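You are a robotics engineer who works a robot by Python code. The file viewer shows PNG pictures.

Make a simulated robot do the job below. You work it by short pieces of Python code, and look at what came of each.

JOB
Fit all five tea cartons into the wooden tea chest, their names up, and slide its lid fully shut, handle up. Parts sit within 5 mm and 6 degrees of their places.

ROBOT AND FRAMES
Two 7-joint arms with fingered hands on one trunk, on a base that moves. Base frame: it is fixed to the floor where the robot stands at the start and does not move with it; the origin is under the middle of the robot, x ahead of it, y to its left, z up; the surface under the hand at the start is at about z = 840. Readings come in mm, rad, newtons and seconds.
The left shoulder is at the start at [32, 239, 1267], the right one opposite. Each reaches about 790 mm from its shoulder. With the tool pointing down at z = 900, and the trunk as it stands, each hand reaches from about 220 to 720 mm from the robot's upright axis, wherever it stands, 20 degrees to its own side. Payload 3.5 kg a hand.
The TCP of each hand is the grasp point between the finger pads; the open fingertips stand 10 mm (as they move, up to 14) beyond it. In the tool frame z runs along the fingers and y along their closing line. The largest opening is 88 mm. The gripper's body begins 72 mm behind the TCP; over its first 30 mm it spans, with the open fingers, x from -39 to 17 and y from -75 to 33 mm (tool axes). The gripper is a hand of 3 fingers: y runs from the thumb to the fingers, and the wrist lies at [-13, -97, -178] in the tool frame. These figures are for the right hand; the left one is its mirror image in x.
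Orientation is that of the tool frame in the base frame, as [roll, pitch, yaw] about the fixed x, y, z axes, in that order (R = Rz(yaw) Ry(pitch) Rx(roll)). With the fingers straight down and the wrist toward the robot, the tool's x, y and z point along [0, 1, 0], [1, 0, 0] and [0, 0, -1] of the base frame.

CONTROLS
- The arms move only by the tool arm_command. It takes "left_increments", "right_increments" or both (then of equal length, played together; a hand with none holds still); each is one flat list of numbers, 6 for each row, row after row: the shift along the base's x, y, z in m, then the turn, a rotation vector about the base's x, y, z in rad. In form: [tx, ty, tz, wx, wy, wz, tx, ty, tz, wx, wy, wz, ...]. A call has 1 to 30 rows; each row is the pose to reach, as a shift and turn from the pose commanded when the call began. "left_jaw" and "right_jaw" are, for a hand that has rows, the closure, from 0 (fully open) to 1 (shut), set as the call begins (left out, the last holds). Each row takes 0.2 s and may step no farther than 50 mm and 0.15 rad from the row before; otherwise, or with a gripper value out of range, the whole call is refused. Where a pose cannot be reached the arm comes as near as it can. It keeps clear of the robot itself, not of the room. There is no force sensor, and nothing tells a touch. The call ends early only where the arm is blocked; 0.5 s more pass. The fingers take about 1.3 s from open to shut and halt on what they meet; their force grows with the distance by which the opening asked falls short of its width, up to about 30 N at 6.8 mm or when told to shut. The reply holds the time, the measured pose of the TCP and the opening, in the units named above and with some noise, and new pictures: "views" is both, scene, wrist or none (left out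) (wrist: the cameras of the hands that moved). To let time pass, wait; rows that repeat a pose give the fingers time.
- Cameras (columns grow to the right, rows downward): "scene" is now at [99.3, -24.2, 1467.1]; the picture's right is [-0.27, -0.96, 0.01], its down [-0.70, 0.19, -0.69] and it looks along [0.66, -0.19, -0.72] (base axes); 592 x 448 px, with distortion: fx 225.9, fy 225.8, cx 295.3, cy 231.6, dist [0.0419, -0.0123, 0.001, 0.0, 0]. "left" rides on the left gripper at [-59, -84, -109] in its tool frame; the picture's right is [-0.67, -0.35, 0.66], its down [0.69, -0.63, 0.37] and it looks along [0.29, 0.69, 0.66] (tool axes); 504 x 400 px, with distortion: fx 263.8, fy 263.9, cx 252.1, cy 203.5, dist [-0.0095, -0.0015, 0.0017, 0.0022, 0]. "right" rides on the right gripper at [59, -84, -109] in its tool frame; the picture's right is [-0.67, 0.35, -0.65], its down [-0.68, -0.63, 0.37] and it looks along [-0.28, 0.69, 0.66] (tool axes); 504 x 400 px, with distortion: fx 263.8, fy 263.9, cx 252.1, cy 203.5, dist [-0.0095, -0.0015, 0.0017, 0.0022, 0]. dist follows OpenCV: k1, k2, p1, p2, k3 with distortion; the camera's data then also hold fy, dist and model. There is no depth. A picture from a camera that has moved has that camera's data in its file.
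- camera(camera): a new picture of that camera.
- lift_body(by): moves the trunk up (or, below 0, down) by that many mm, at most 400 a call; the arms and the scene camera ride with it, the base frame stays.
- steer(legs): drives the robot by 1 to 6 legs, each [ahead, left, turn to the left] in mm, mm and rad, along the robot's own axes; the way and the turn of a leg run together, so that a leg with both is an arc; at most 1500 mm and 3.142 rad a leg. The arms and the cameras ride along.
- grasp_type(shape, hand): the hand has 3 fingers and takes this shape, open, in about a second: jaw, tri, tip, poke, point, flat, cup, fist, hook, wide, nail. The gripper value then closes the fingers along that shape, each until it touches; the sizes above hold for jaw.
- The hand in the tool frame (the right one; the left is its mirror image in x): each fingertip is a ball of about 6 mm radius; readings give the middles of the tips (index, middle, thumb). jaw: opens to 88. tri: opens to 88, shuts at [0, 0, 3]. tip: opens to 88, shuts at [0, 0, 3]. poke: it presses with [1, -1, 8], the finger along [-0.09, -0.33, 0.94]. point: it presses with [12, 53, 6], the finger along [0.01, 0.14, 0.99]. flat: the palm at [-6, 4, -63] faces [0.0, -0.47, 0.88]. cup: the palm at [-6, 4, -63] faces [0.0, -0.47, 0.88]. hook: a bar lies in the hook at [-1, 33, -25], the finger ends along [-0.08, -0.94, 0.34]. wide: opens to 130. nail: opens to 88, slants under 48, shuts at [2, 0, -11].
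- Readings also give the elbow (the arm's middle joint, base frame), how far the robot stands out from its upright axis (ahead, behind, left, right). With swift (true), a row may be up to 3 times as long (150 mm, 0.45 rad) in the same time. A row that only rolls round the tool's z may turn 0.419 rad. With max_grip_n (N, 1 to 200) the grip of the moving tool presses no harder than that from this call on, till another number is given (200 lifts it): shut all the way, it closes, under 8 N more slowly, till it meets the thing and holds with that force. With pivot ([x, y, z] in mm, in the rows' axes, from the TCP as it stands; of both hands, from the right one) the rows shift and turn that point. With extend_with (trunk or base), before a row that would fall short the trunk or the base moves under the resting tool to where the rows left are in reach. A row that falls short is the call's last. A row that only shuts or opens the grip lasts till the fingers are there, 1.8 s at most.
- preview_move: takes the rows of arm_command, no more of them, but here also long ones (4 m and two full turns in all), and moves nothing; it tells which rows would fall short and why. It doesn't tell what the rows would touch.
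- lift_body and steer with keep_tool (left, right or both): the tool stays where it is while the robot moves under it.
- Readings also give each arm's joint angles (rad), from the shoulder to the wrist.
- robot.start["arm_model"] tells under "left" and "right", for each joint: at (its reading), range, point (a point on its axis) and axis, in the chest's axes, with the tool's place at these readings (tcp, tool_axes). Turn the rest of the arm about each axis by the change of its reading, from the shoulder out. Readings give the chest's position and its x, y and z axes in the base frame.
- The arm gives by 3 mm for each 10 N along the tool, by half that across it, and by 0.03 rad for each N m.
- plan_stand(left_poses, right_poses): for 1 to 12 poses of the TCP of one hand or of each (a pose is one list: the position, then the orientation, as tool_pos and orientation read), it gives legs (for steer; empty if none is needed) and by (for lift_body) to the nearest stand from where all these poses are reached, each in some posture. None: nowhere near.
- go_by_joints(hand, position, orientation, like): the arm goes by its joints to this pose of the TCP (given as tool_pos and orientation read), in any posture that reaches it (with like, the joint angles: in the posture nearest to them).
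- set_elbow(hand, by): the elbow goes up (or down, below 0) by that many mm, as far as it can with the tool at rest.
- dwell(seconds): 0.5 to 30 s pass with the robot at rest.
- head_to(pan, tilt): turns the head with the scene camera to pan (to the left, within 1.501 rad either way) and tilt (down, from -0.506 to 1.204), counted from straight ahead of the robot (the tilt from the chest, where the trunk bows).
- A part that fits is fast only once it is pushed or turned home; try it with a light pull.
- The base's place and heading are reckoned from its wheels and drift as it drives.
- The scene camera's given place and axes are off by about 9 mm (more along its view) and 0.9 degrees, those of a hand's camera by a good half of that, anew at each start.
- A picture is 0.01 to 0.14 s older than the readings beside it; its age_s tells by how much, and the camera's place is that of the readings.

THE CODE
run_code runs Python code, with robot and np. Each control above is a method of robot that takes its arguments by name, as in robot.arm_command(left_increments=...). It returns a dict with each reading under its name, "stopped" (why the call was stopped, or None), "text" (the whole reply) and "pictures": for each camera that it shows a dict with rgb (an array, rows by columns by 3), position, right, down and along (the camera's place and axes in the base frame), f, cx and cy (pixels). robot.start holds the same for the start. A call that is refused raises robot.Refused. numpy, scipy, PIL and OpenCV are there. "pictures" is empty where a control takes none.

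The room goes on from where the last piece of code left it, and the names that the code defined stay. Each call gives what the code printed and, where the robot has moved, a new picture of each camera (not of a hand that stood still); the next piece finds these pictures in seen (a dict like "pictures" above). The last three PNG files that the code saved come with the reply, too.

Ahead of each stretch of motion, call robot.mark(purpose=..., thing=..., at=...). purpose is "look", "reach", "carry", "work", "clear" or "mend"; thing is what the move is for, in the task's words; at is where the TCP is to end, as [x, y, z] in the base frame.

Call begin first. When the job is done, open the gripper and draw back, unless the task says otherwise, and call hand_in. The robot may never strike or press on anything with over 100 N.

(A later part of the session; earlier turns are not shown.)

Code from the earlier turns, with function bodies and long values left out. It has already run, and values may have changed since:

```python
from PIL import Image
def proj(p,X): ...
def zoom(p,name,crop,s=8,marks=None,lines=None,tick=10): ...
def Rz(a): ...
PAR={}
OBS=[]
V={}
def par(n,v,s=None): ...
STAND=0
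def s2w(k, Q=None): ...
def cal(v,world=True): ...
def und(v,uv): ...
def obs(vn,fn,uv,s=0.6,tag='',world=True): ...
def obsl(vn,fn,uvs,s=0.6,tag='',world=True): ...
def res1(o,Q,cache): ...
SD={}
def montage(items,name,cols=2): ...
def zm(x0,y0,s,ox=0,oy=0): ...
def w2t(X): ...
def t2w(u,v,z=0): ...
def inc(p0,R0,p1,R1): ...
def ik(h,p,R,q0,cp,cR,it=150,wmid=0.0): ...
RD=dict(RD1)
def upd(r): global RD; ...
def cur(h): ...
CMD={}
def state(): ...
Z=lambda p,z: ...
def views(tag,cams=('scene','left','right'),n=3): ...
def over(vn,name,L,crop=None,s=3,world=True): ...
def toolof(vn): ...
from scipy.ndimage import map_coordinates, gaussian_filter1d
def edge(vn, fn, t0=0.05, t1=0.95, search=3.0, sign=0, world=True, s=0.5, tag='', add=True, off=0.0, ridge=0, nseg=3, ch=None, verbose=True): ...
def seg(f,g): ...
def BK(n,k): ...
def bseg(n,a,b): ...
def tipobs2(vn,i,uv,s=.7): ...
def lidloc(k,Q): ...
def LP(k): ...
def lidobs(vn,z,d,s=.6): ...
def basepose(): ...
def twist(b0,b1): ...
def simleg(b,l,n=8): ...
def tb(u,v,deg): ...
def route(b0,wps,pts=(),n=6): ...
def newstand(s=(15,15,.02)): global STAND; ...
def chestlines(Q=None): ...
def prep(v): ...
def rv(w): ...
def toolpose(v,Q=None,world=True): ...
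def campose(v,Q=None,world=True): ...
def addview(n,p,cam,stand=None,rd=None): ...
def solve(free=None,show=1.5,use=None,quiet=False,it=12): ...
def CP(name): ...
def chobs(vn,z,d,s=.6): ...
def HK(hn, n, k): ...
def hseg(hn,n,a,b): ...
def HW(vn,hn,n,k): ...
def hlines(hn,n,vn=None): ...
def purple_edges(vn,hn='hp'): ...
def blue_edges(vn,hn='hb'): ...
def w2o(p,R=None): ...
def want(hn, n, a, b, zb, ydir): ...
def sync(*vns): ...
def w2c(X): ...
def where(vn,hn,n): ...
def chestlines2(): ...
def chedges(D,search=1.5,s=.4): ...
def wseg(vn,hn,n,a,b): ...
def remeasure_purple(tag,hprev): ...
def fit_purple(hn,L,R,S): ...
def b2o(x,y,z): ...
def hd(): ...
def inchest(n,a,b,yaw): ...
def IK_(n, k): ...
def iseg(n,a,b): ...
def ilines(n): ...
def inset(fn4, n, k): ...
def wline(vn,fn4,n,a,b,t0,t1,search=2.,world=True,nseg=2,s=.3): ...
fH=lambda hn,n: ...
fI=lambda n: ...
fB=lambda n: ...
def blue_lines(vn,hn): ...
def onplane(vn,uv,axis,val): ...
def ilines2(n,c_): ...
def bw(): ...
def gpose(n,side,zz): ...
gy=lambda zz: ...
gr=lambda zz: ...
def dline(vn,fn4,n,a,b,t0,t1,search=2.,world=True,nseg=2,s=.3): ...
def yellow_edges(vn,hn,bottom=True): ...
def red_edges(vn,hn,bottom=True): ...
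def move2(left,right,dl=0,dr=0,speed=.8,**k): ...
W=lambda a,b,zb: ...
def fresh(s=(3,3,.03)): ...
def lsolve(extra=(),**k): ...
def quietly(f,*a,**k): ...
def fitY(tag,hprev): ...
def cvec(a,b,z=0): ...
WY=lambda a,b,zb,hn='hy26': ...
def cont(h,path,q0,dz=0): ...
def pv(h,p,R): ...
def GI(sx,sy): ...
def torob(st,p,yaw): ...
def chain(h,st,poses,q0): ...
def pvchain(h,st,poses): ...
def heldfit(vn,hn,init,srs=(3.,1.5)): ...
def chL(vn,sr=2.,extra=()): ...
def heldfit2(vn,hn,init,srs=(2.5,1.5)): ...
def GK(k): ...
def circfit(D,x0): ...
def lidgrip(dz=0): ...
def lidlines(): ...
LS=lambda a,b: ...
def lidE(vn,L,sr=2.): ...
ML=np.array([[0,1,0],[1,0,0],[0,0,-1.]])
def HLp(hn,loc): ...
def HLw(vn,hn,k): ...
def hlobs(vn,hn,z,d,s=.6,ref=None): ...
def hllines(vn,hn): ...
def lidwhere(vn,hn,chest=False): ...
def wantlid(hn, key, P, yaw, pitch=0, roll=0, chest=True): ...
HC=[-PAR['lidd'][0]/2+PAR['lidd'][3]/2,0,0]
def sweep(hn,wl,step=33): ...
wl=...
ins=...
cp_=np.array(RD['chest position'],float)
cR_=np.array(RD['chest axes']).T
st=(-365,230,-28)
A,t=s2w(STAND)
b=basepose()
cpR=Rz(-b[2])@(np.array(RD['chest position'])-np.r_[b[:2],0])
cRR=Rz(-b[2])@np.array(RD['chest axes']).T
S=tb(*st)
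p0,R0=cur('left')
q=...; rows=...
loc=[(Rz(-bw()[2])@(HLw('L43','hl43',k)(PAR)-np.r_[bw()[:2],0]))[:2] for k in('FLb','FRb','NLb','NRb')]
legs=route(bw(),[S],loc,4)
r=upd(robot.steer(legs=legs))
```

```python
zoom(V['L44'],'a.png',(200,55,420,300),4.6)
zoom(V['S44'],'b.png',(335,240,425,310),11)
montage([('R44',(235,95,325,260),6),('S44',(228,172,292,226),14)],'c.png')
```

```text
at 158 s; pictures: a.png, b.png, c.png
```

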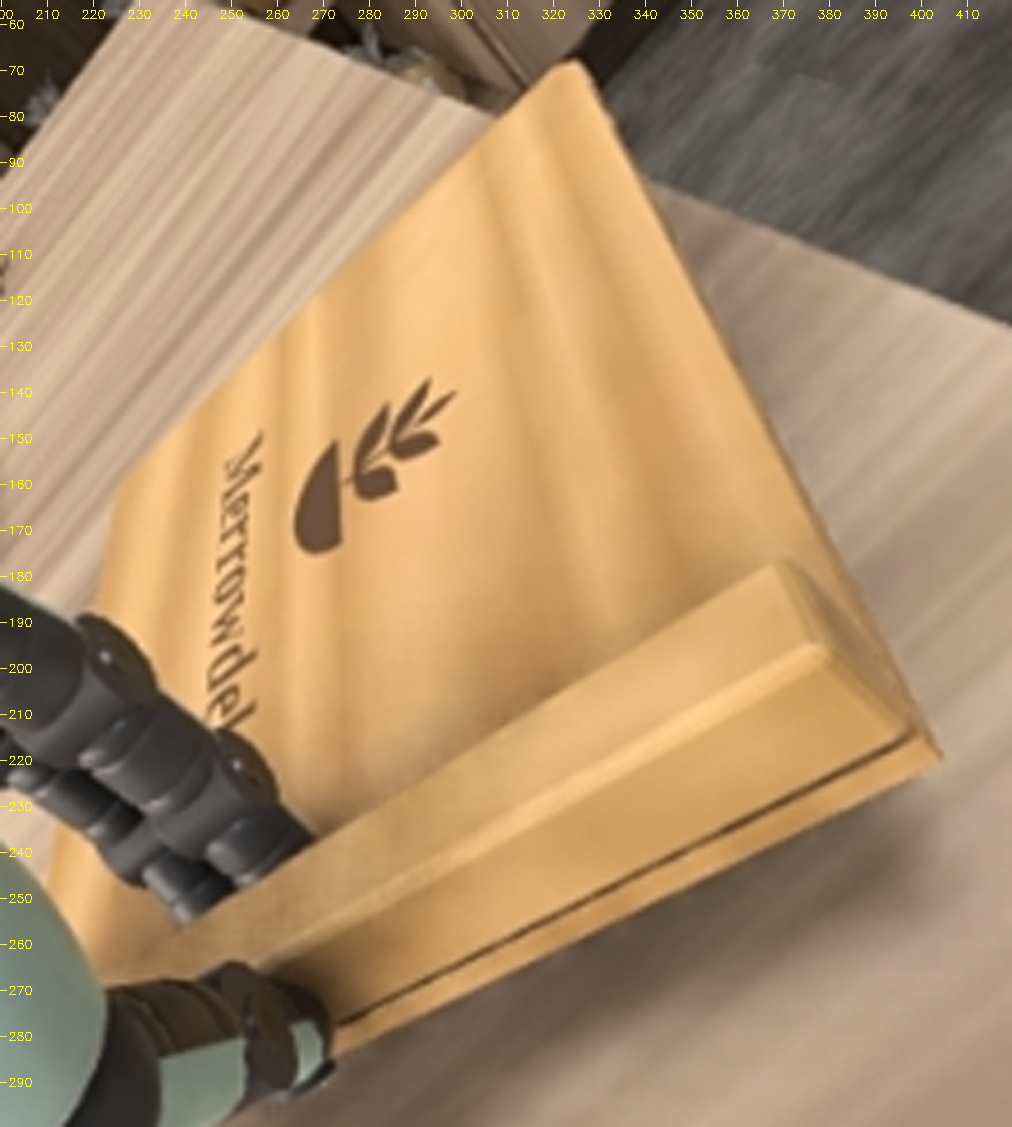

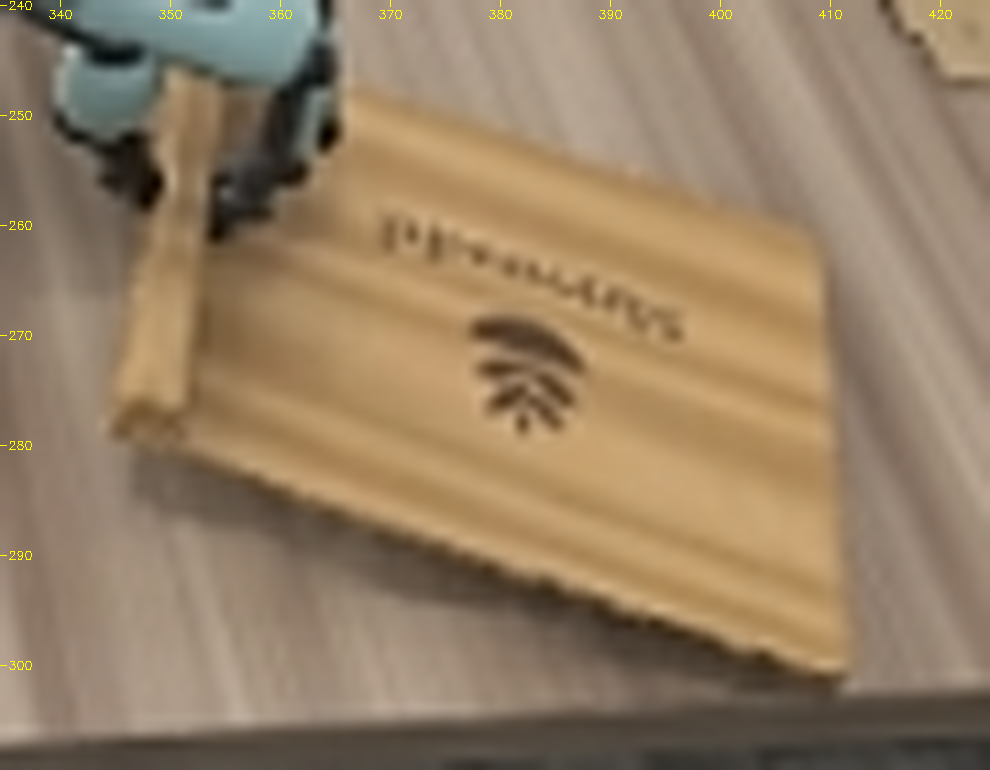

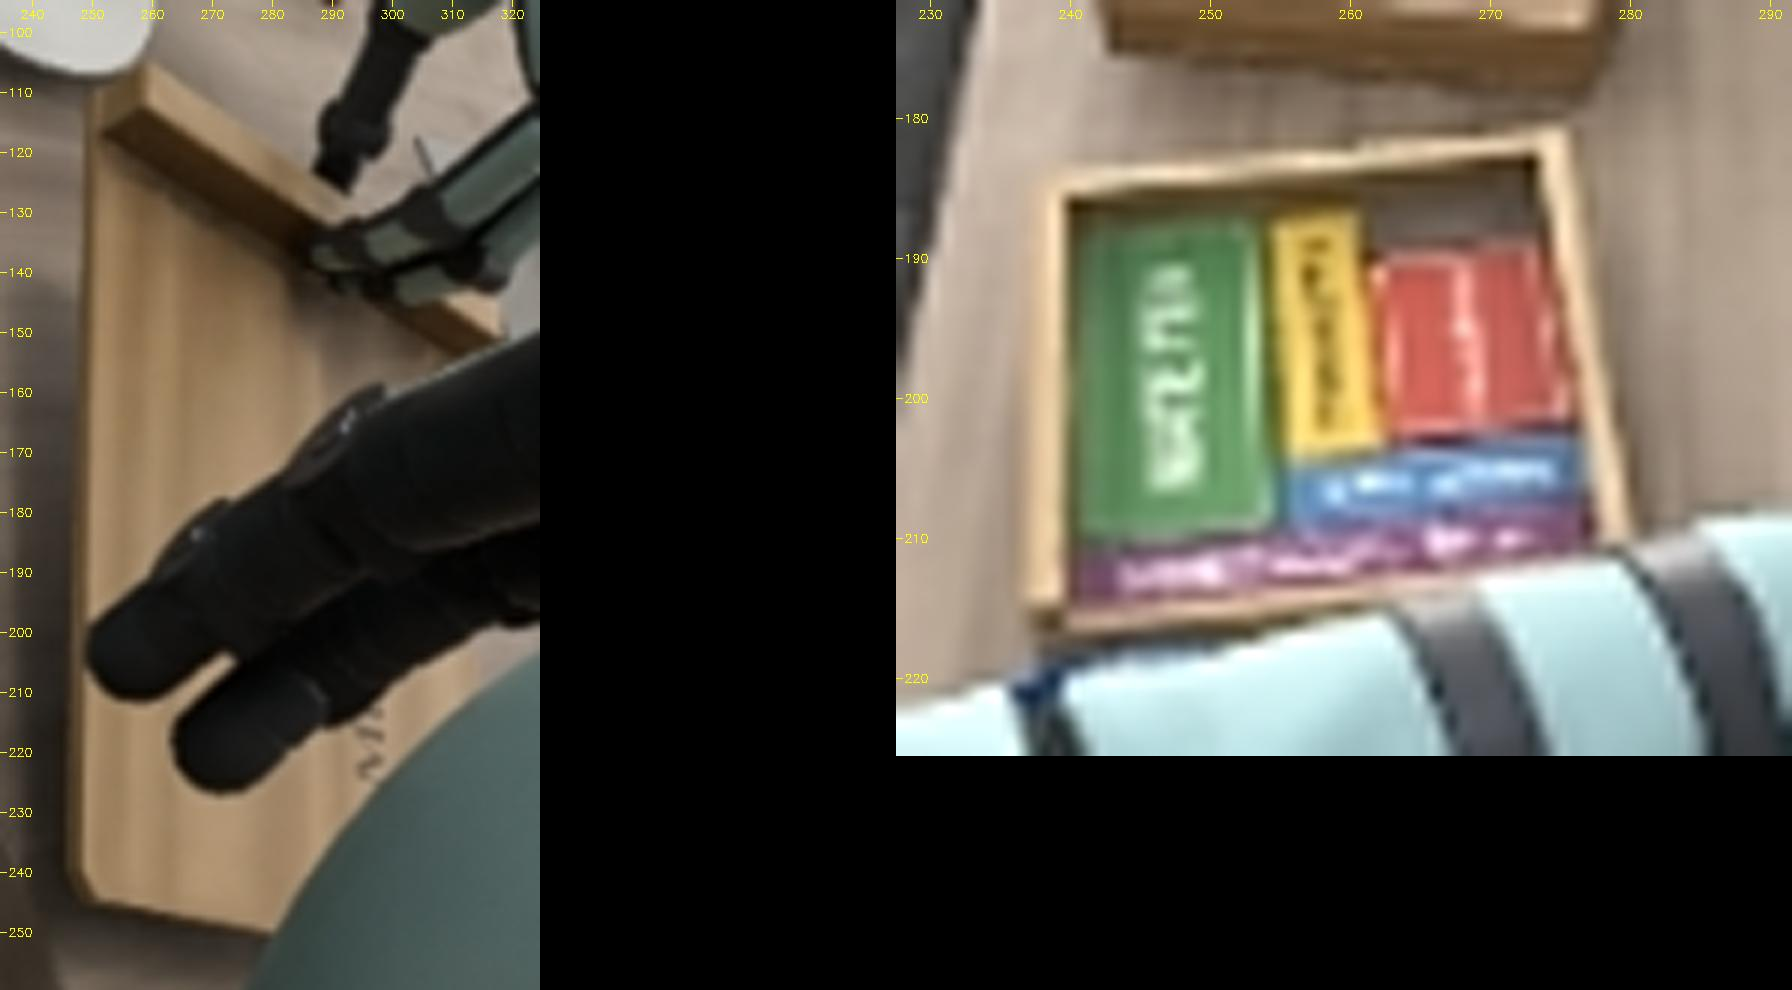

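```python
par('hl44',[0,-1,3,.2,0,.33],[6,6,6,.4,.4,.4])
hlobs('L44','hl44',zm(200,55,4.6),dict(hFRt=(782,556),hNRt=(824,648),NRb=(946,757)))
hlobs('L44','hl44',zm(200,55,4.6),dict(FRt=(576,52),FLt=(122,478)),1.2)
hlobs('S44','hl44',zm(335,240,11),dict(FLt=(825,228),FRt=(850,678),NRb=(108,436),hFRt=(184,412)),.8,ref='L44')
hlobs('R44','hl44',zm(235,95,6),dict(hFRt=(151,102),hFRb=(99,130),hNRt=(153,60)),.8,ref='L44')
solve(free=['hl44','v_L44','v_R44','v_S44'],show=1.2)
def hlE(vn,hn,L,sr=2.,ref=None,**k):
    for a,b,t0,t1 in L:
        if ref is None: edge(vn,seg(HLp(hn,a),HLp(hn,b)),t0,t1,sr,world='tool',tag='hl'+a+b,s=.35,nseg=2,**k)
        else: edge(vn,seg(HLw(ref,hn,a),HLw(ref,hn,b)),t0,t1,sr,tag='hl'+a+b,s=.4,nseg=2,**k)
hlE('L44','hl44',[('FRt','FLt',.06,.9),('FRb','NRb',.06,.95),('NRb','NLb',.03,.45),('FLt','NLt',.05,.25),('hFRt','hFLt',.03,.4)])
hlE('R44','hl44',[('FRt','FLt',.06,.22),('hFRb','hFLb',.05,.4)],1.5,'L44')
hlE('S44','hl44',[('FRt','FLt',.06,.9),('FLt','NLt',.05,.7)],1.5,'L44')
chobs('S44',zm(228,172,14,896),dict(FLt=(1040,177),FRt=(1566,129),NLt=(1028,603)),.6)
lsolve(['hl44','st6'],quiet=True)
chedges({'S44':[('NLt','FLt',.05,.95),('NRt','FRt',.1,.95),('FLt','FRt',.1,.9)]},1.5)
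lsolve(['hl44','st6'],quiet=True)
for o in OBS:
    if o['v'][1:]=='44' and np.abs(res1(o,PAR,{})).max()>.8: print(o['v'],o['tag'],res1(o,PAR,{}).round(1))
def hlrep(vn,hn,chest=False):
    d=PAR[hn];print(hn,d[:3].round(1),np.degrees(d[3:]).round(2).tolist());lidwhere(vn,hn,chest)
    print('tips in lid frame',((np.array(V[vn]['rd']['left_fingertips'])-d[:3])@(rv(d[3:])@ML)+[0,0,12]).round(1).tolist())
hlrep('L44','hl44');print(PAR['st6'])
def onlid(vn,ref,hn,uv,zz):
    O=HLw(ref,hn,[0,0,zz])(PAR);Ax=np.array([HLw(ref,hn,np.r_[0,0,zz]+e)(PAR)-O for e in np.eye(3)])
    p=cal(vn);n=und(p,uv)[0];d=p['right']*n[0]+p['down']*n[1]+p['along'];s=((O-p['position'])@Ax[2])/(d@Ax[2]);return (Ax@(p['position']+s*d-O))[:2].round(1)
z=zm(235,95,6);print('chamfer',[onlid('R44','L44','hl44',z(*q),4.2) for q in[(82,868),(101,901)]])
z=zm(200,55,4.6);print([onlid('L44','L44','hl44',z(*q),4.2) for q in[(556,66),(577,60),(133,466),(117,492)]])
over('L44','a.png',hllines('L44','hl44'),(200,55,420,300),4.6)
over('R44','b.png',hllines('L44','hl44'),(235,215,295,260),16)
```

```text
cost 8.0 prior 0.8 n 24 it 2
   L44 hlFRtFLt [0.4, 0.4] [18, 7]
   L44 hlFRbNRb [] []
   L44 hlNRbNLb [-0.3, -0.4] [42, 44]
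   L44 hlFLtNLt [0.7, 0.5] [13, 7]
   L44 hlhFRthFLt [-0.4, -0.5] [21, 19]
   R44 hlFRtFLt [0.5, 0.8] [55, 50]
   R44 hlhFRbhFLb [0.8, 1.0] [11, 8]
   S44 hlFRtFLt [-0.4, 0.2] [14, 23]
   S44 hlFLtNLt [-0.1, 0.0] [8, 11]
cost 150.7 prior 25.9 n 219 it 2
   S44 NLtFLt [] []
   S44 NRtFRt [-0.2, -0.3] [70, 56]
   S44 FLtFRt [1.3] [94]
cost 156.2 prior 25.7 n 222 it 2
L44 hlFRt [-0.4 -0.9]
L44 hlFLt [-0.6  1. ]
S44 hlFLt [-1.   0.2]
R44 hlhFRt [-0.5  0.9]
R44 hlhFRb [0.3 1.3]
R44 hlhNRt [-1.   0.1]
S44 FLtFRt [0.9]
hl44 [-0.1 -2.   2.5] [14.66, -2.86, 17.12]
{'FLb': [132.1, 628.0, 14.3], 'FRb': [-5.4, 579.4, 22.6], 'NLb': [196.1, 451.4, 42.1], 'NRb': [58.6, 402.9, 50.4]} pitch up -8.41 roll left-up -3.27 yaw -109.94
tips in lid frame [[10.9, -3.1, 13.4], [11.7, 8.8, 13.4], [-9.3, 2.2, 11.7]]
[19.2 35.4 -0. ]
chamfer [array([ 88.7, -79.9]), array([ 94.6, -74.9])]
[array([ 94.9, -68.5]), array([ 89. , -72.5]), array([97.1, 67.7]), array([91.2, 73.4])]
at 158 s; pictures: a.png, b.png
```

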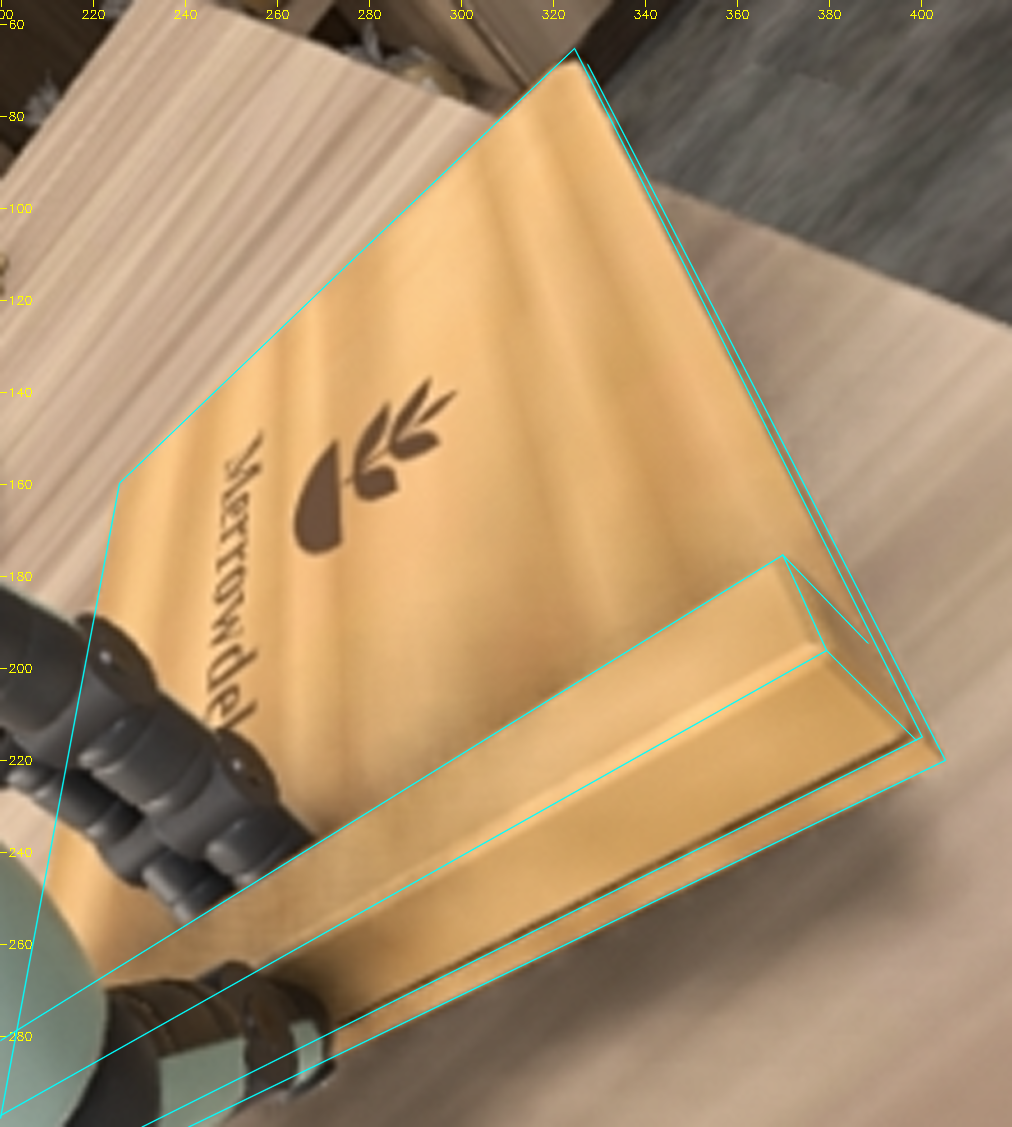

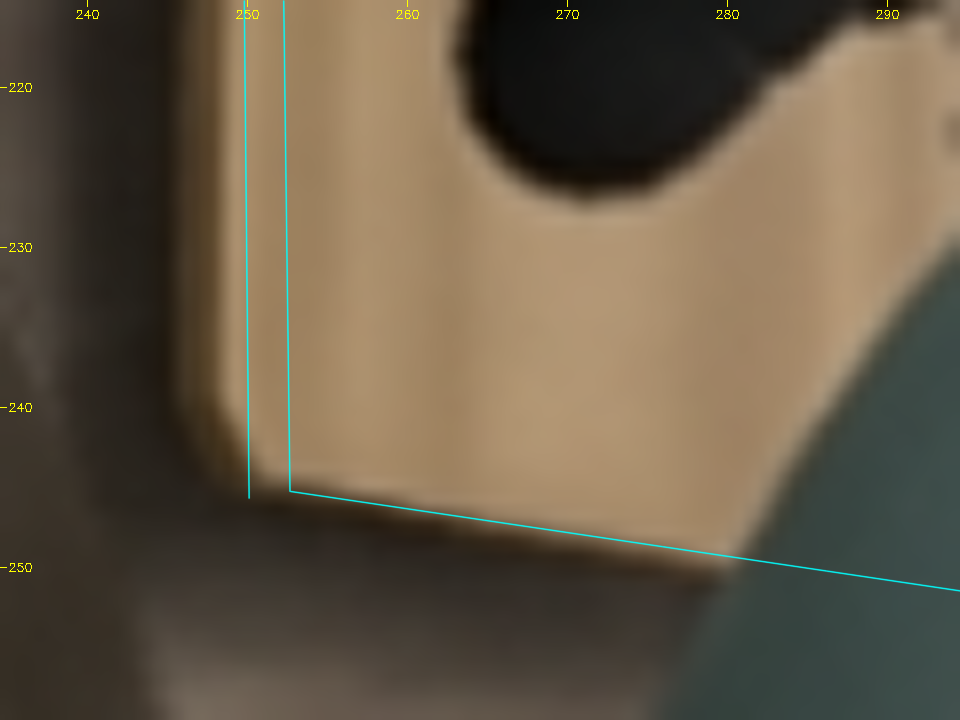

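```python
views('45')
for c_ in 'LR':
    d=np.abs(V[c_+'45']['rgb'].astype(float)-V[c_+'44']['rgb']).mean(2);print(c_,d.mean().round(2),np.percentile(d,99.5).round(1),V[c_+'45']['age_s'])
over('L45','a.png',hllines('L44','hl44'),(200,55,420,300),4.6)
over('R45','b.png',hllines('L44','hl44'),(225,95,335,260),6)
```

```text
L 5.24 9.3 0.036
R 0.57 2.0 0.024
at 158 s; pictures: a.png, b.png
```

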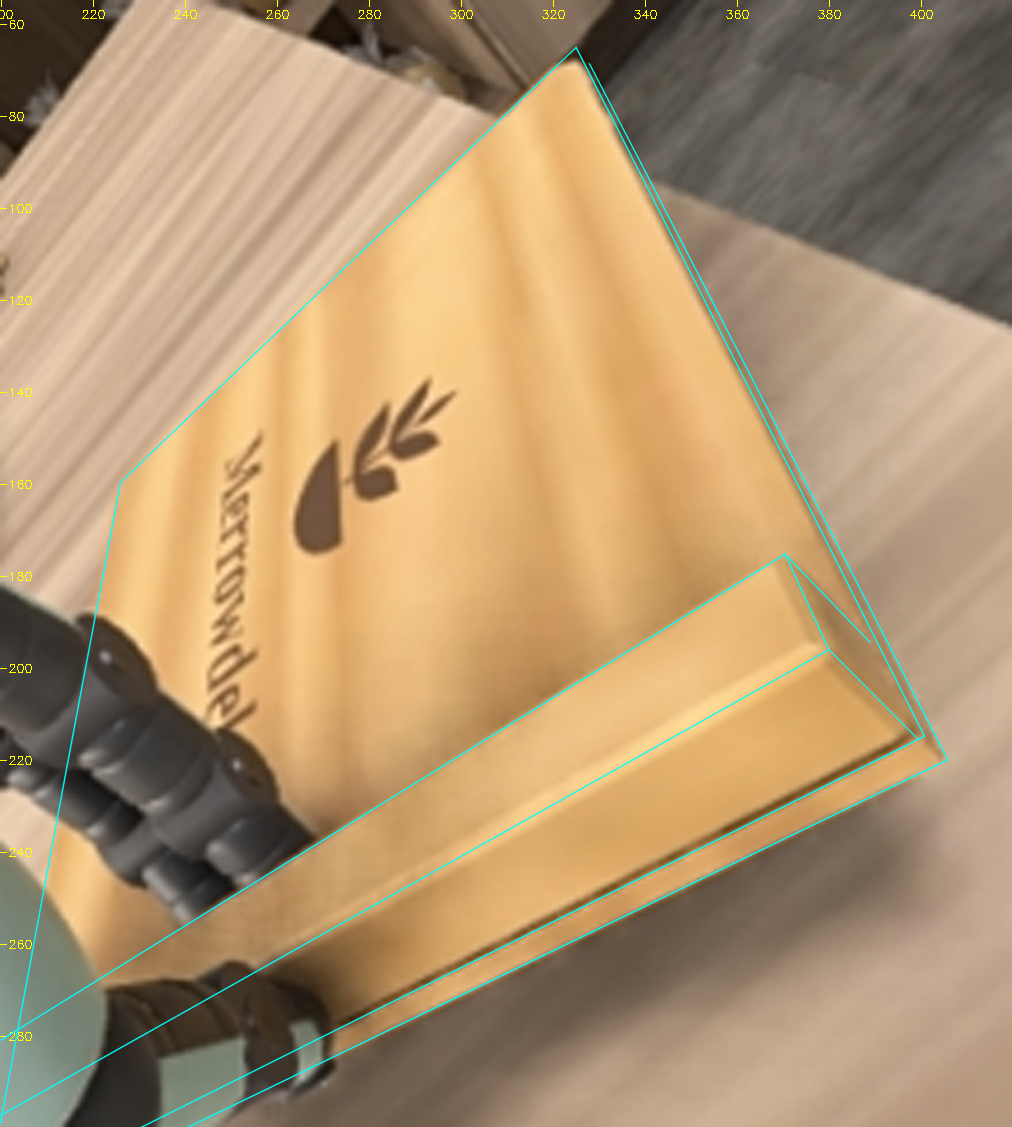

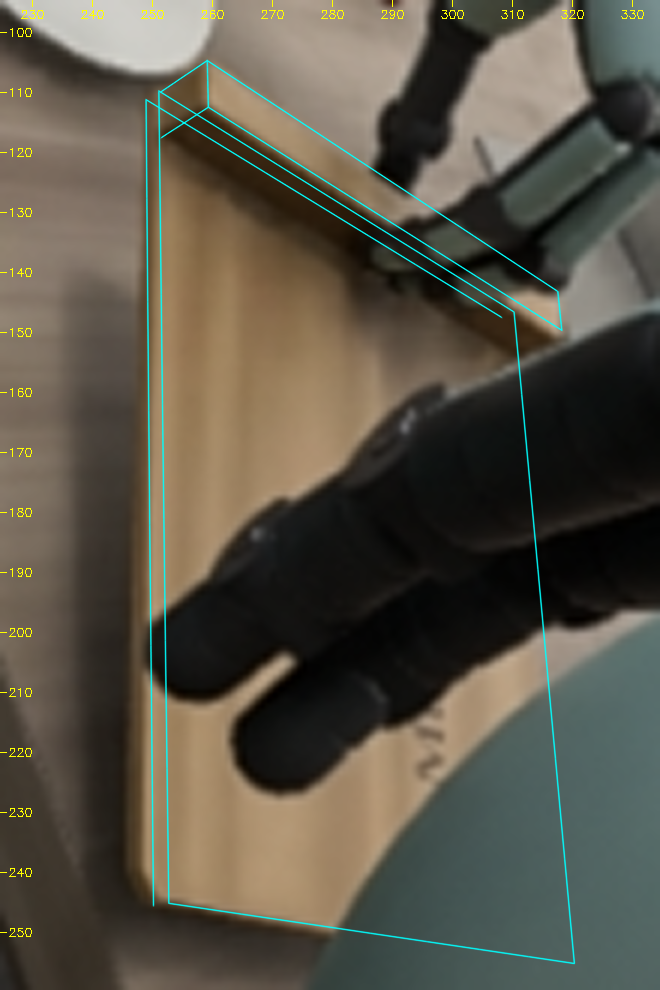

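```python
zoom(V['L40'],'t1.png',(245,160,295,212),12);zoom(V['L41'],'t2.png',(218,140,268,192),12);zoom(V['L44'],'t3.png',(255,128,305,180),12);zoom(V['L43'],'t4.png',(210,160,260,212),12)
montage([('L40',(245,160,295,212),12),('L41',(218,140,268,192),12),('L44',(255,128,305,180),12),('L43',(210,160,260,212),12)],'a.png')
import os
for f in('t1.png','t2.png','t3.png','t4.png'): os.remove(f)
```

```text
at 158 s; pictures: a.png
```

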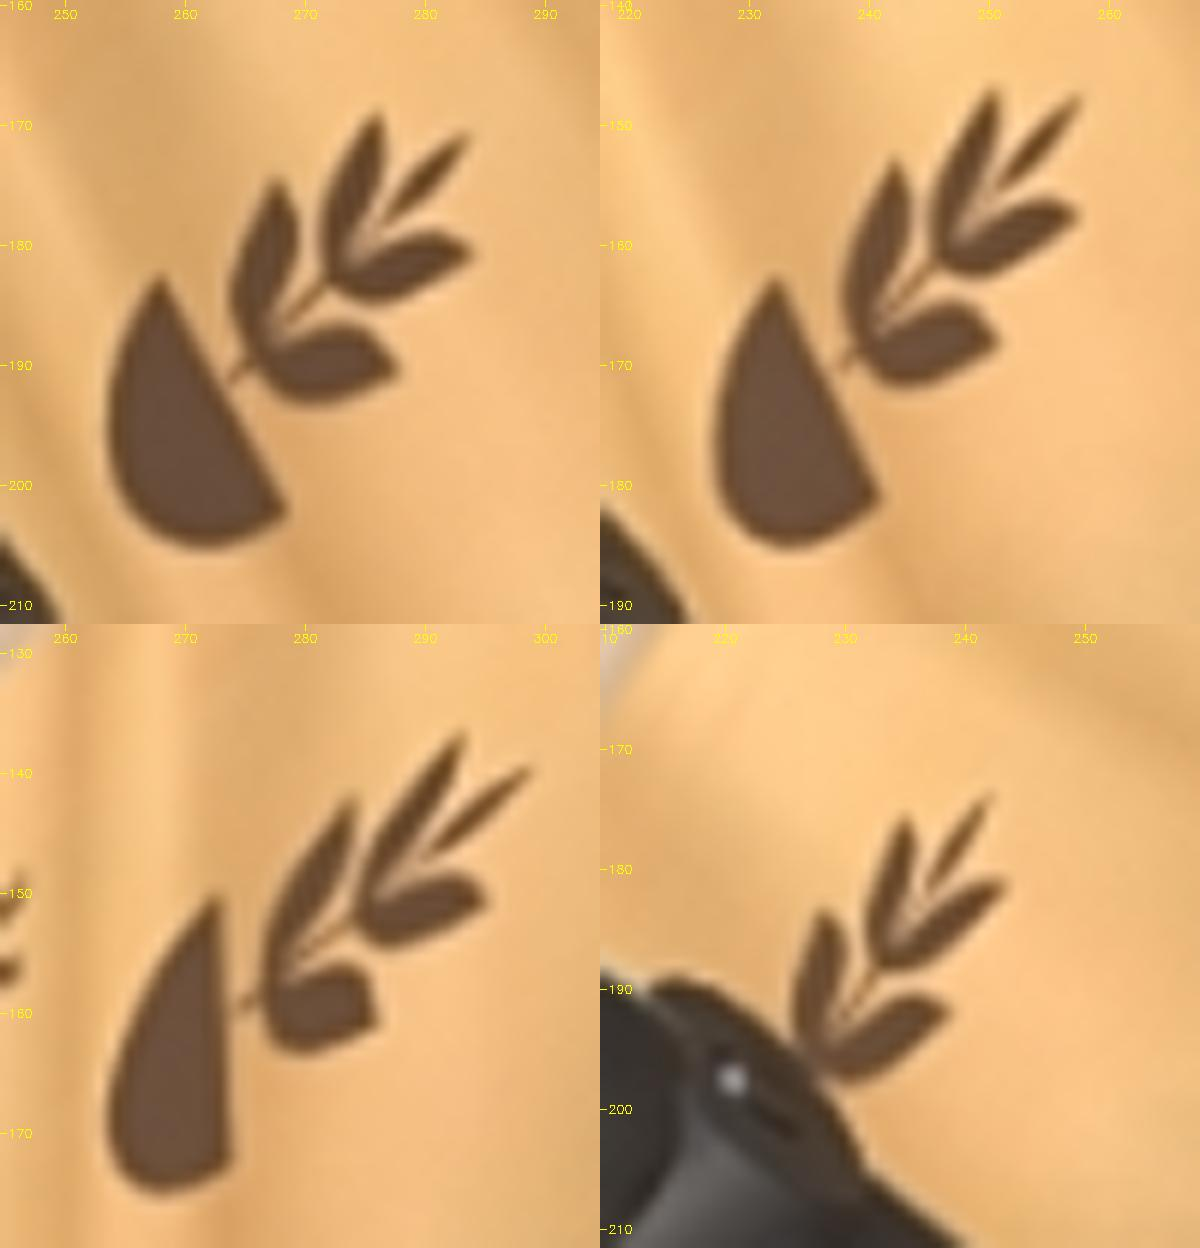

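```python
from scipy.ndimage import label
def logo(vn,F,world,show=False):
    # F(loc)->fn(Q); centres of the bowl and of the leaves, found in the rectified picture
    p=cal(vn,world);t=PAR['lidd'][2];O=F([0,0,t])(PAR);ex=F([1,0,t])(PAR)-O;ey=F([0,1,t])(PAR)-O
    gx,gy=np.meshgrid(np.arange(-32,32,.25),np.arange(-48,16,.25));uv=proj(p,O+gx.reshape(-1,1)*ex+gy.reshape(-1,1)*ey)
    im=map_coordinates(p['rgb'][...,0].astype(float),[uv[:,1],uv[:,0]],order=1).reshape(gx.shape)
    bg=np.percentile(im,60);fg=np.percentile(im,4);m=im<(bg+fg)/2;lb,n=label(m)
    B=[(int((lb==i).sum()),gx[lb==i].mean(),gy[lb==i].mean(),i) for i in range(1,n+1)]
    B=[b for b in B if b[0]>150 and abs(b[1])<20 and -42<b[2]<10];B.sort(key=lambda b:-b[2])
    bowl=max([b for b in B if b[2]>B[0][2]-6],key=lambda b:b[0]);lv=[b for b in B if b[2]<bowl[2]-4]
    w=np.array([b[0] for b in lv]);c2=np.array([[b[1],b[2]] for b in lv]).T@w/w.sum();c1=np.array(bowl[1:3])
    print('  ',vn,'logo',c1.round(2).tolist(),bowl[0],c2.round(2).tolist(),w.sum())
    if show: Image.fromarray(im.clip(0,255).astype(np.uint8)).resize((512,512)).save('rect.png')
    if 'lg' not in PAR: par('lg',np.r_[c1,c2],5)
    for i,c_ in enumerate((c1,c2)):
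        def fn(Q,i=i): return F([Q['lg'][2*i],Q['lg'][2*i+1],Q['lidd'][2]])(Q)
        obs(vn,fn,proj(p,(O+c_[0]*ex+c_[1]*ey)[None])[0],.2,'logo%d'%i,world)
LT=lambda loc:(lambda Q:Rz(Q['lid'][2])@np.array(loc,float)+np.r_[Q['lid'][:2],Q['zt'][0]])
OBS[:]=[o for o in OBS if o['tag'] not in('lidFLt','lidFRt','hlFLt','hlFRt')]
logo('L40',LT,True,True);logo('L41',LT,True);logo('L44',lambda loc:HLp('hl44',loc),'tool')
z=zm(235,215,16);obsl('R44',seg(HLw('L44','hl44','FRt'),HLw('L44','hl44','NRt')),[z(222,60),z(222,330),zm(225,95,6)(152,250)],.4,'rt')
obsl('R44',seg(HLw('L44','hl44','FRb'),HLw('L44','hl44','NRb')),[z(176,60),z(176,330)],.5,'rb')
hlE('L43','hl43',[('FRt','FLt',.08,.45),('FRt','NRt',.06,.6),('NRb','NLb',.03,.4),('NRb','NLb',.7,.97)],2.5)
hlE('R43','hl43',[('NRb','FRb',.03,.3)],2.5,'L43')
hlE('S43','hl43',[('FRt','FLt',.1,.55),('FLt','NLt',.08,.45),('FRb','NRb',.1,.9)],1.5,'L43')
hlE('S44','hl44',[('FRb','NRb',.1,.9)],2.,'L44')
par('lidd',PAR['lidd'],[2,1.5,.5,.6,.8,1.5])
FREE=['hl44','hl43','st6','st5','lid','lidd','lg']
lsolve(FREE,quiet=True)
for o in OBS:
    if o['v'][1:]>='40' and np.abs(res1(o,PAR,{})).max()>.8: print(o['v'],o['tag'],res1(o,PAR,{}).round(1))
print(PAR['lidd'].round(2).tolist(),SD['lidd'].round(2).tolist(),PAR['lg'].round(2).tolist());hlrep('L44','hl44');hlrep('L43','hl43');print(SD['hl44'].round(3).tolist())
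over('L44','a.png',hllines('L44','hl44'),(200,55,420,300),4.6)
over('R44','b.png',hllines('L44','hl44'),(225,95,335,260),6)
```

```text
L40 logo [12.08, -0.48] 4857 [12.32, -17.6] 4741
   L41 logo [12.25, -0.72] 4380 [12.4, -17.23] 3566
   L44 logo [12.19, -0.38] 4773 [12.23, -17.43] 4670
   L43 hlFRtFLt [0.1, 2.0] [13, 9]
   L43 hlFRtNRt [-0.2, -0.1] [22, 30]
   L43 hlNRbNLb [-0.2, -0.2] [13, 42]
   L43 hlNRbNLb [-0.0, -0.0] [5, 26]
   R43 hlNRbFRb [0.4, -2.2] [20, 41]
   S43 hlFRtFLt [-0.2, 0.2] [15, 11]
   S43 hlFLtNLt [] []
   S43 hlFRbNRb [0.4, 0.4] [58, 51]
   S44 hlFRbNRb [0.1, 0.4] [63, 46]
cost 208.2 prior 44.8 n 251 it 5
L40 lidNRbNLb [1.1 1. ]
L40 lidhNRthNRb [-1.4 -1.5]
L40 lidhFRthNRt [1.2 1.2]
L43 hlhFRt [1.  0.2]
L43 hlhNLt [-0.9  0.6]
L43 hlhFLt [ 0.5 -1.2]
S43 hlNRb [-0.9 -0.5]
L44 hlNRb [-0.2  1.2]
R44 hlhFRt [-2.   0.2]
R44 hlhFRb [-1.2  0.5]
R44 hlhNRt [-2.4 -0.5]
S44 FLtFRt [1.]
R44 rb [-0.9 -0.8]
L43 hlFRtFLt [-1.1  0.8]
R43 hlNRbFRb [ 0.5 -1.9]
[189.83, 146.1, 4.41, 12.45, 15.23, 144.91] [0.52, 0.38, 0.28, 0.18, 0.31, 0.38] [11.93, -0.55, 12.14, -17.38]
hl44 [-0.  -2.4  1.2] [15.01, -2.65, 17.35]
{'FLb': [131.3, 627.4, 13.0], 'FRb': [-5.8, 577.8, 21.0], 'NLb': [196.6, 451.7, 42.6], 'NRb': [59.5, 402.0, 50.6]} pitch up -8.96 roll left-up -3.12 yaw -110.38
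tips in lid frame [[11.7, -2.9, 12.4], [12.4, 9.0, 12.4], [-8.5, 2.3, 10.5]]
hl43 [-4.1 -1.4  3.9] [10.03, -0.06, -17.13]
{'FLb': [233.4, 680.4, 30.2], 'FRb': [87.4, 675.4, 31.0], 'NLb': [239.9, 491.2, 44.2], 'NRb': [93.9, 486.2, 44.9]} pitch up -4.22 roll left-up -0.31 yaw -91.99
tips in lid frame [[10.8, -3.8, 14.2], [10.9, 8.8, 14.4], [-9.4, 0.2, 12.2]]
[0.188, 0.337, 0.6, 0.002, 0.003, 0.002]
at 158 s; pictures: rect.png, a.png, b.png
```

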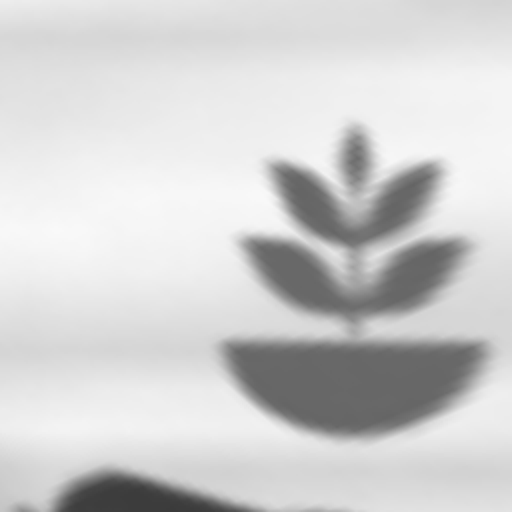

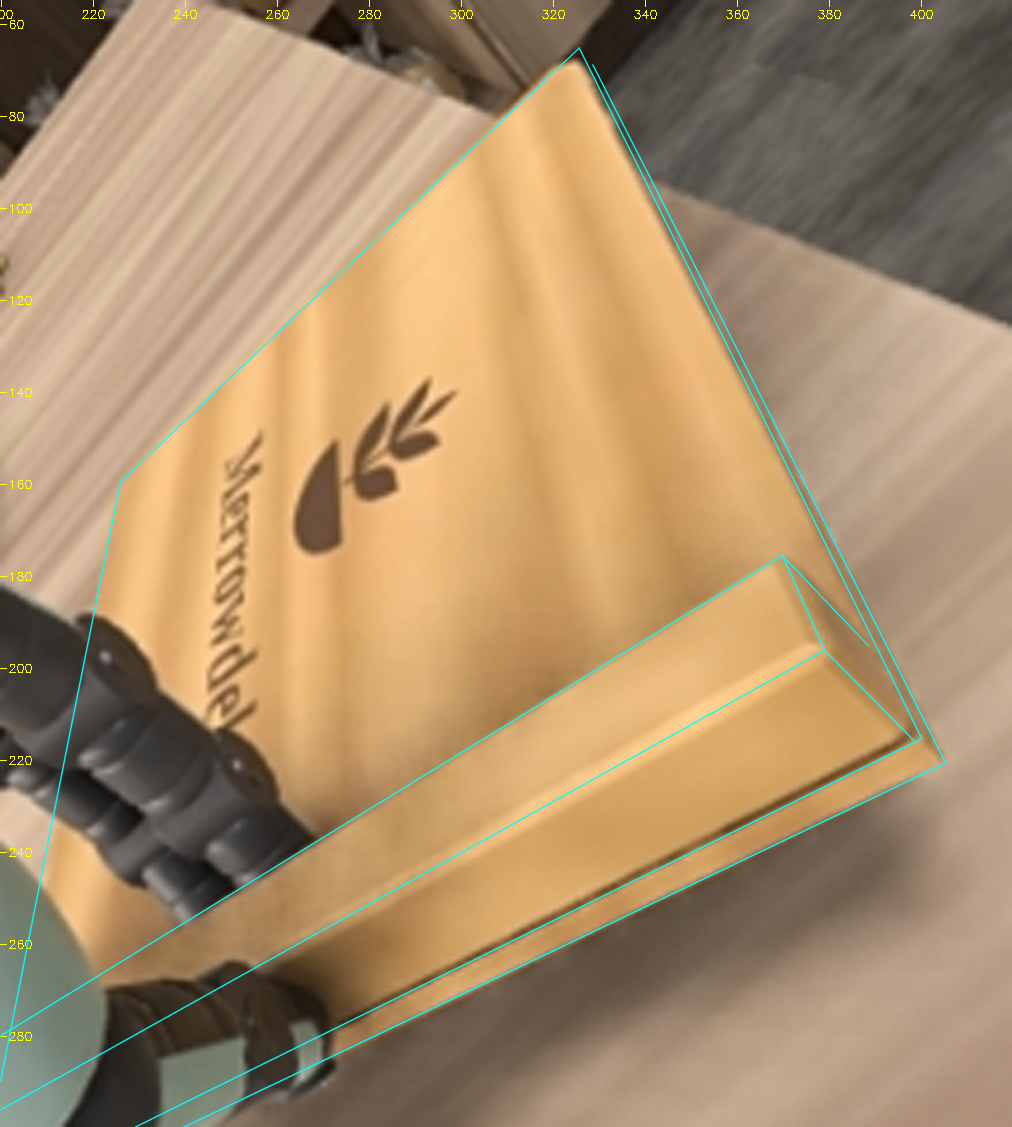

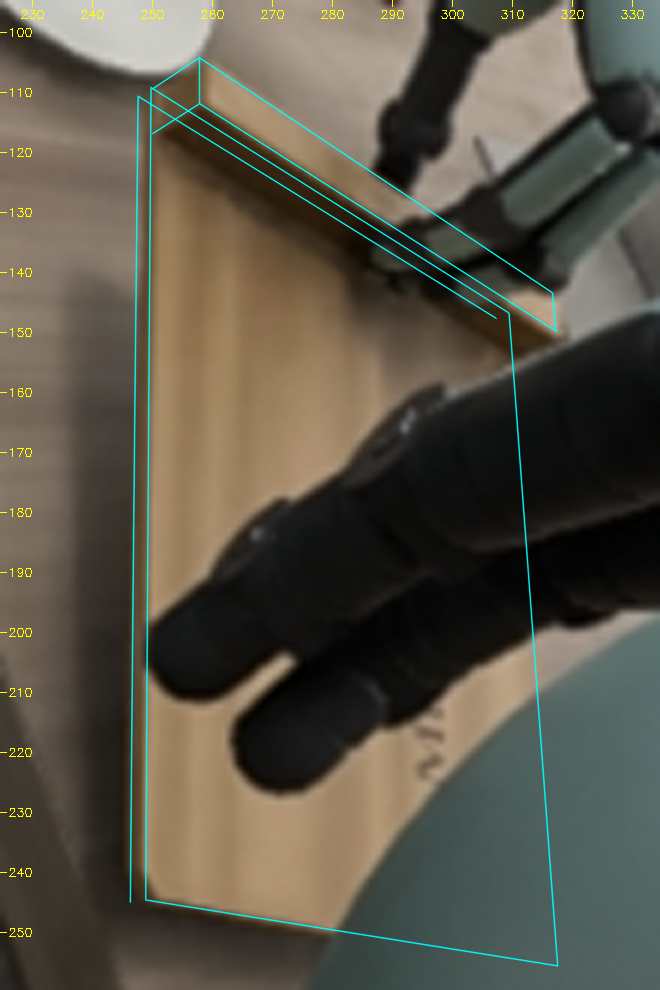

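```python
montage([('L44',(310,58,350,108),12),('L44',(365,170,412,228),10)],'a.png')
print({k:PAR[k].round(3).tolist() for k in('v_L44','v_R44','v_S44','v_L43','v_R43')})
print(V['R44']['spread'],V['R44']['position'],V['R45']['position'],V['R44']['rd']['right_tool_pos'],V['R44']['along'],V['R45']['along'])
# static check of the right camera against the table's near edge and the chest
over('R44','b.png',[np.array([t2w(0,988,842.2),t2w(0,0,842.2)])]+chestlines2()[:2],(110,0,340,400),2.8)
```

```text
{'v_L44': [-0.795, 0.517, -0.947, 0.003, -0.002, -0.004], 'v_R44': [0.945, -0.613, 1.038, -0.003, -0.001, 0.002], 'v_S44': [-0.193, 0.081, -0.003, 0.0, -0.0, -0.0], 'v_L43': [0.066, 0.041, -0.032, -0.0, -0.0, 0.0], 'v_R43': [-0.068, 0.176, -0.168, 0.0, 0.0, 0.001]}
[0. 0. 0.] [-101.9 -253.4 1094.4] [-101.9 -253.4 1094.4] [-4.8, -285.3, 984.7] [ 0.7 -0.1 -0.7] [ 0.7 -0.1 -0.7]
at 158 s; pictures: a.png, b.png
```

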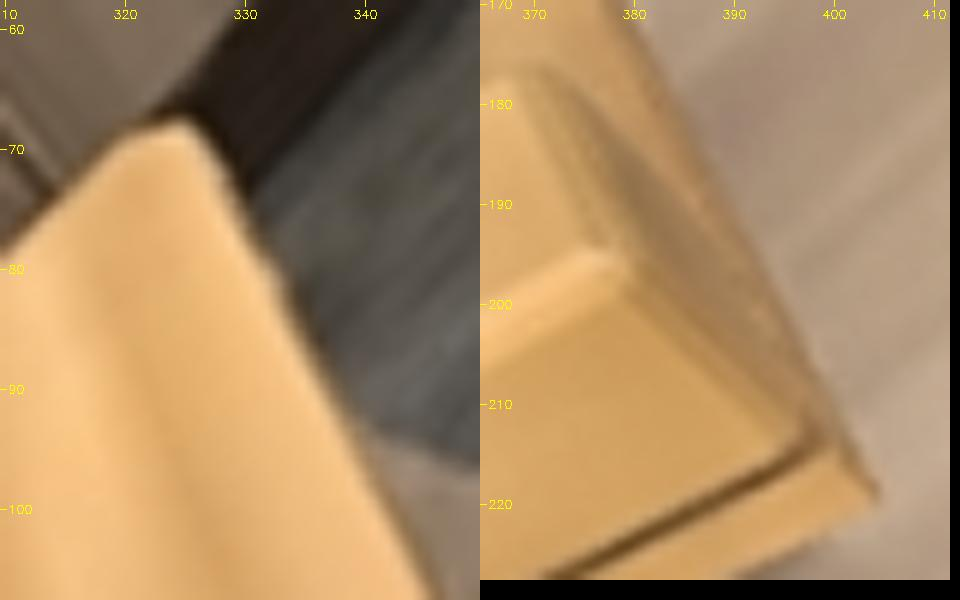

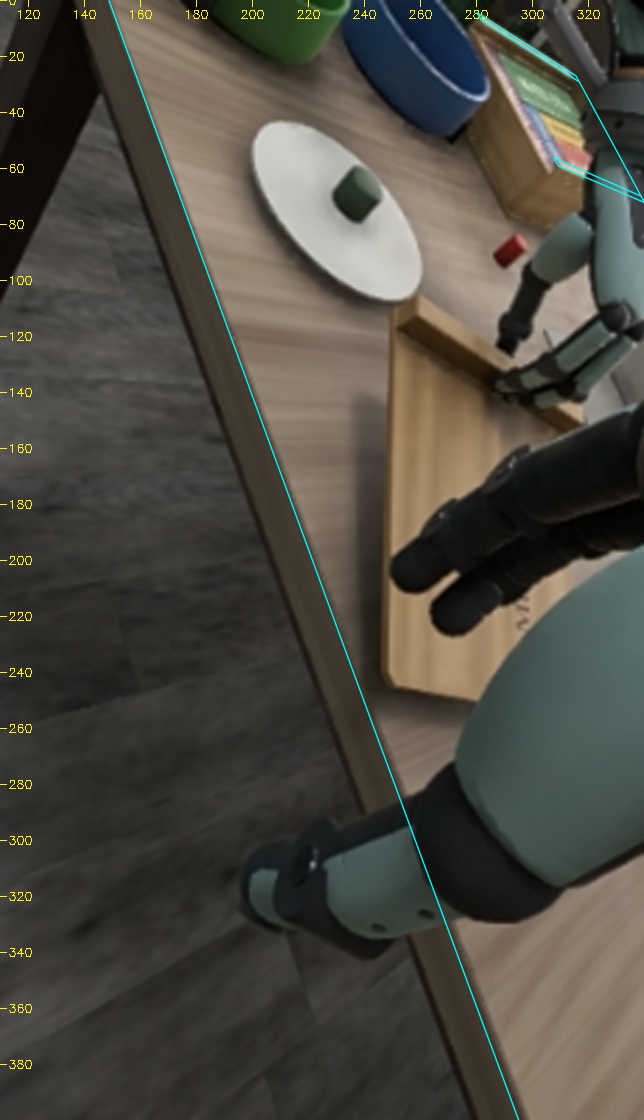

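```python
z=zm(310,58,12);z2=zm(365,170,10,480,0)
obsl('L44',seg(HLp('hl44','FRt'),HLp('hl44','NRt')),[z(216,170),z(330,400),z(428,590),z2(650,75)],.4,'rt44','tool')
def trial(use,free=('hl44',)):
    sv={k:v.copy() for k,v in PAR.items()}
    for k in('v_L44','v_R44','v_S44'): PAR[k]=np.zeros(6)
    solve(free=list(free),use=use,quiet=True);hlrep('L44','hl44');print(SD['hl44'].round(3).tolist())
    for o in OBS:
        if o['v'][1:]=='44' and 'hl44' in o.get('dep',()): print('    ',o['v'],o['tag'],res1(o,PAR,{}).round(1))
    PAR.update(sv)
trial(lambda o:o['v']=='L44')
print([ (robot.camera(camera=c_)['pictures'][c_]['age_s']) for c_ in('left','left','right','right','scene','scene')])
```

```text
cost 4.0 prior 0.1 n 22 it 2
hl44 [-0.2 -2.1  2.6] [14.64, -2.91, 17.03]
{'FLb': [133.6, 628.5, 14.3], 'FRb': [-4.0, 580.1, 22.7], 'NLb': [197.4, 451.8, 41.9], 'NRb': [59.8, 403.5, 50.3]} pitch up -8.37 roll left-up -3.30 yaw -109.85
tips in lid frame [[11.0, -3.0, 13.5], [11.8, 8.8, 13.6], [-9.2, 2.2, 11.9]]
[0.094, 0.268, 0.434, 0.002, 0.003, 0.001]
     L44 hlhFRt [ 0.2 -0.3]
     L44 hlhNRt [0.4 0. ]
     L44 hlNRb [-0.1  0.3]
     S44 hlNRb [ 0.9 -0.3]
     S44 hlhFRt [ 0.5 -0.5]
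     R44 hlhFRt [-0.4  0.8]
     R44 hlhFRb [0.4 1.2]
     R44 hlhNRt [-0.9  0.1]
     L44 hlFRtFLt [-0.2 -0. ]
     L44 hlNRbNLb [-0.2 -0.1]
     L44 hlFLtNLt [ 0.1 -0. ]
     L44 hlhFRthFLt [0.  0.1]
     R44 hlFRtFLt [-0.   0.3]
     R44 hlhFRbhFLb [0.3 0.5]
     S44 hlFRtFLt [-0.8 -0.1]
     S44 hlFLtNLt [-0.6 -0.4]
     L44 logo0 [0.1 0.1]
     L44 logo1 [-0.1  0.1]
     R44 rt [-4.2 -4.5 -1.5]
     R44 rb [-4.6 -4.8]
     S44 hlFRbNRb [-0.4 -0.1]
     L44 rt44 [ 0.   0.3  0.2 -0.3]
[0.036, 0.036, 0.024, 0.024, 0.032, 0.032]
at 158 s; pictures: none, as the robot has not moved
```

```python
print(RD['clock'],RD['left_fingertips'],RD['left_grip_width'])
r=upd(robot.dwell(seconds=.5));print(RD['clock'],RD['left_fingertips'],RD['left_grip_width'],RD['left_tool_pos'])
views('46')
over('L46','a.png',hllines('L44','hl44'),(150,40,440,390),3)
over('R46','b.png',hllines('L44','hl44'),(215,90,345,270),5)
```

```text
157.5 [[-6.3, 7.6, 3.5], [4.8, 11.7, 4.7], [4.7, -10.0, 0.7]] 4.6
158.0 [[-4.7, 4.9, 2.5], [12.5, 11.4, 4.4], [11.5, -10.4, 0.1]] 3.7 [283.0, -221.9, 901.5]
at 158 s; pictures: scene, a.png, b.png
```

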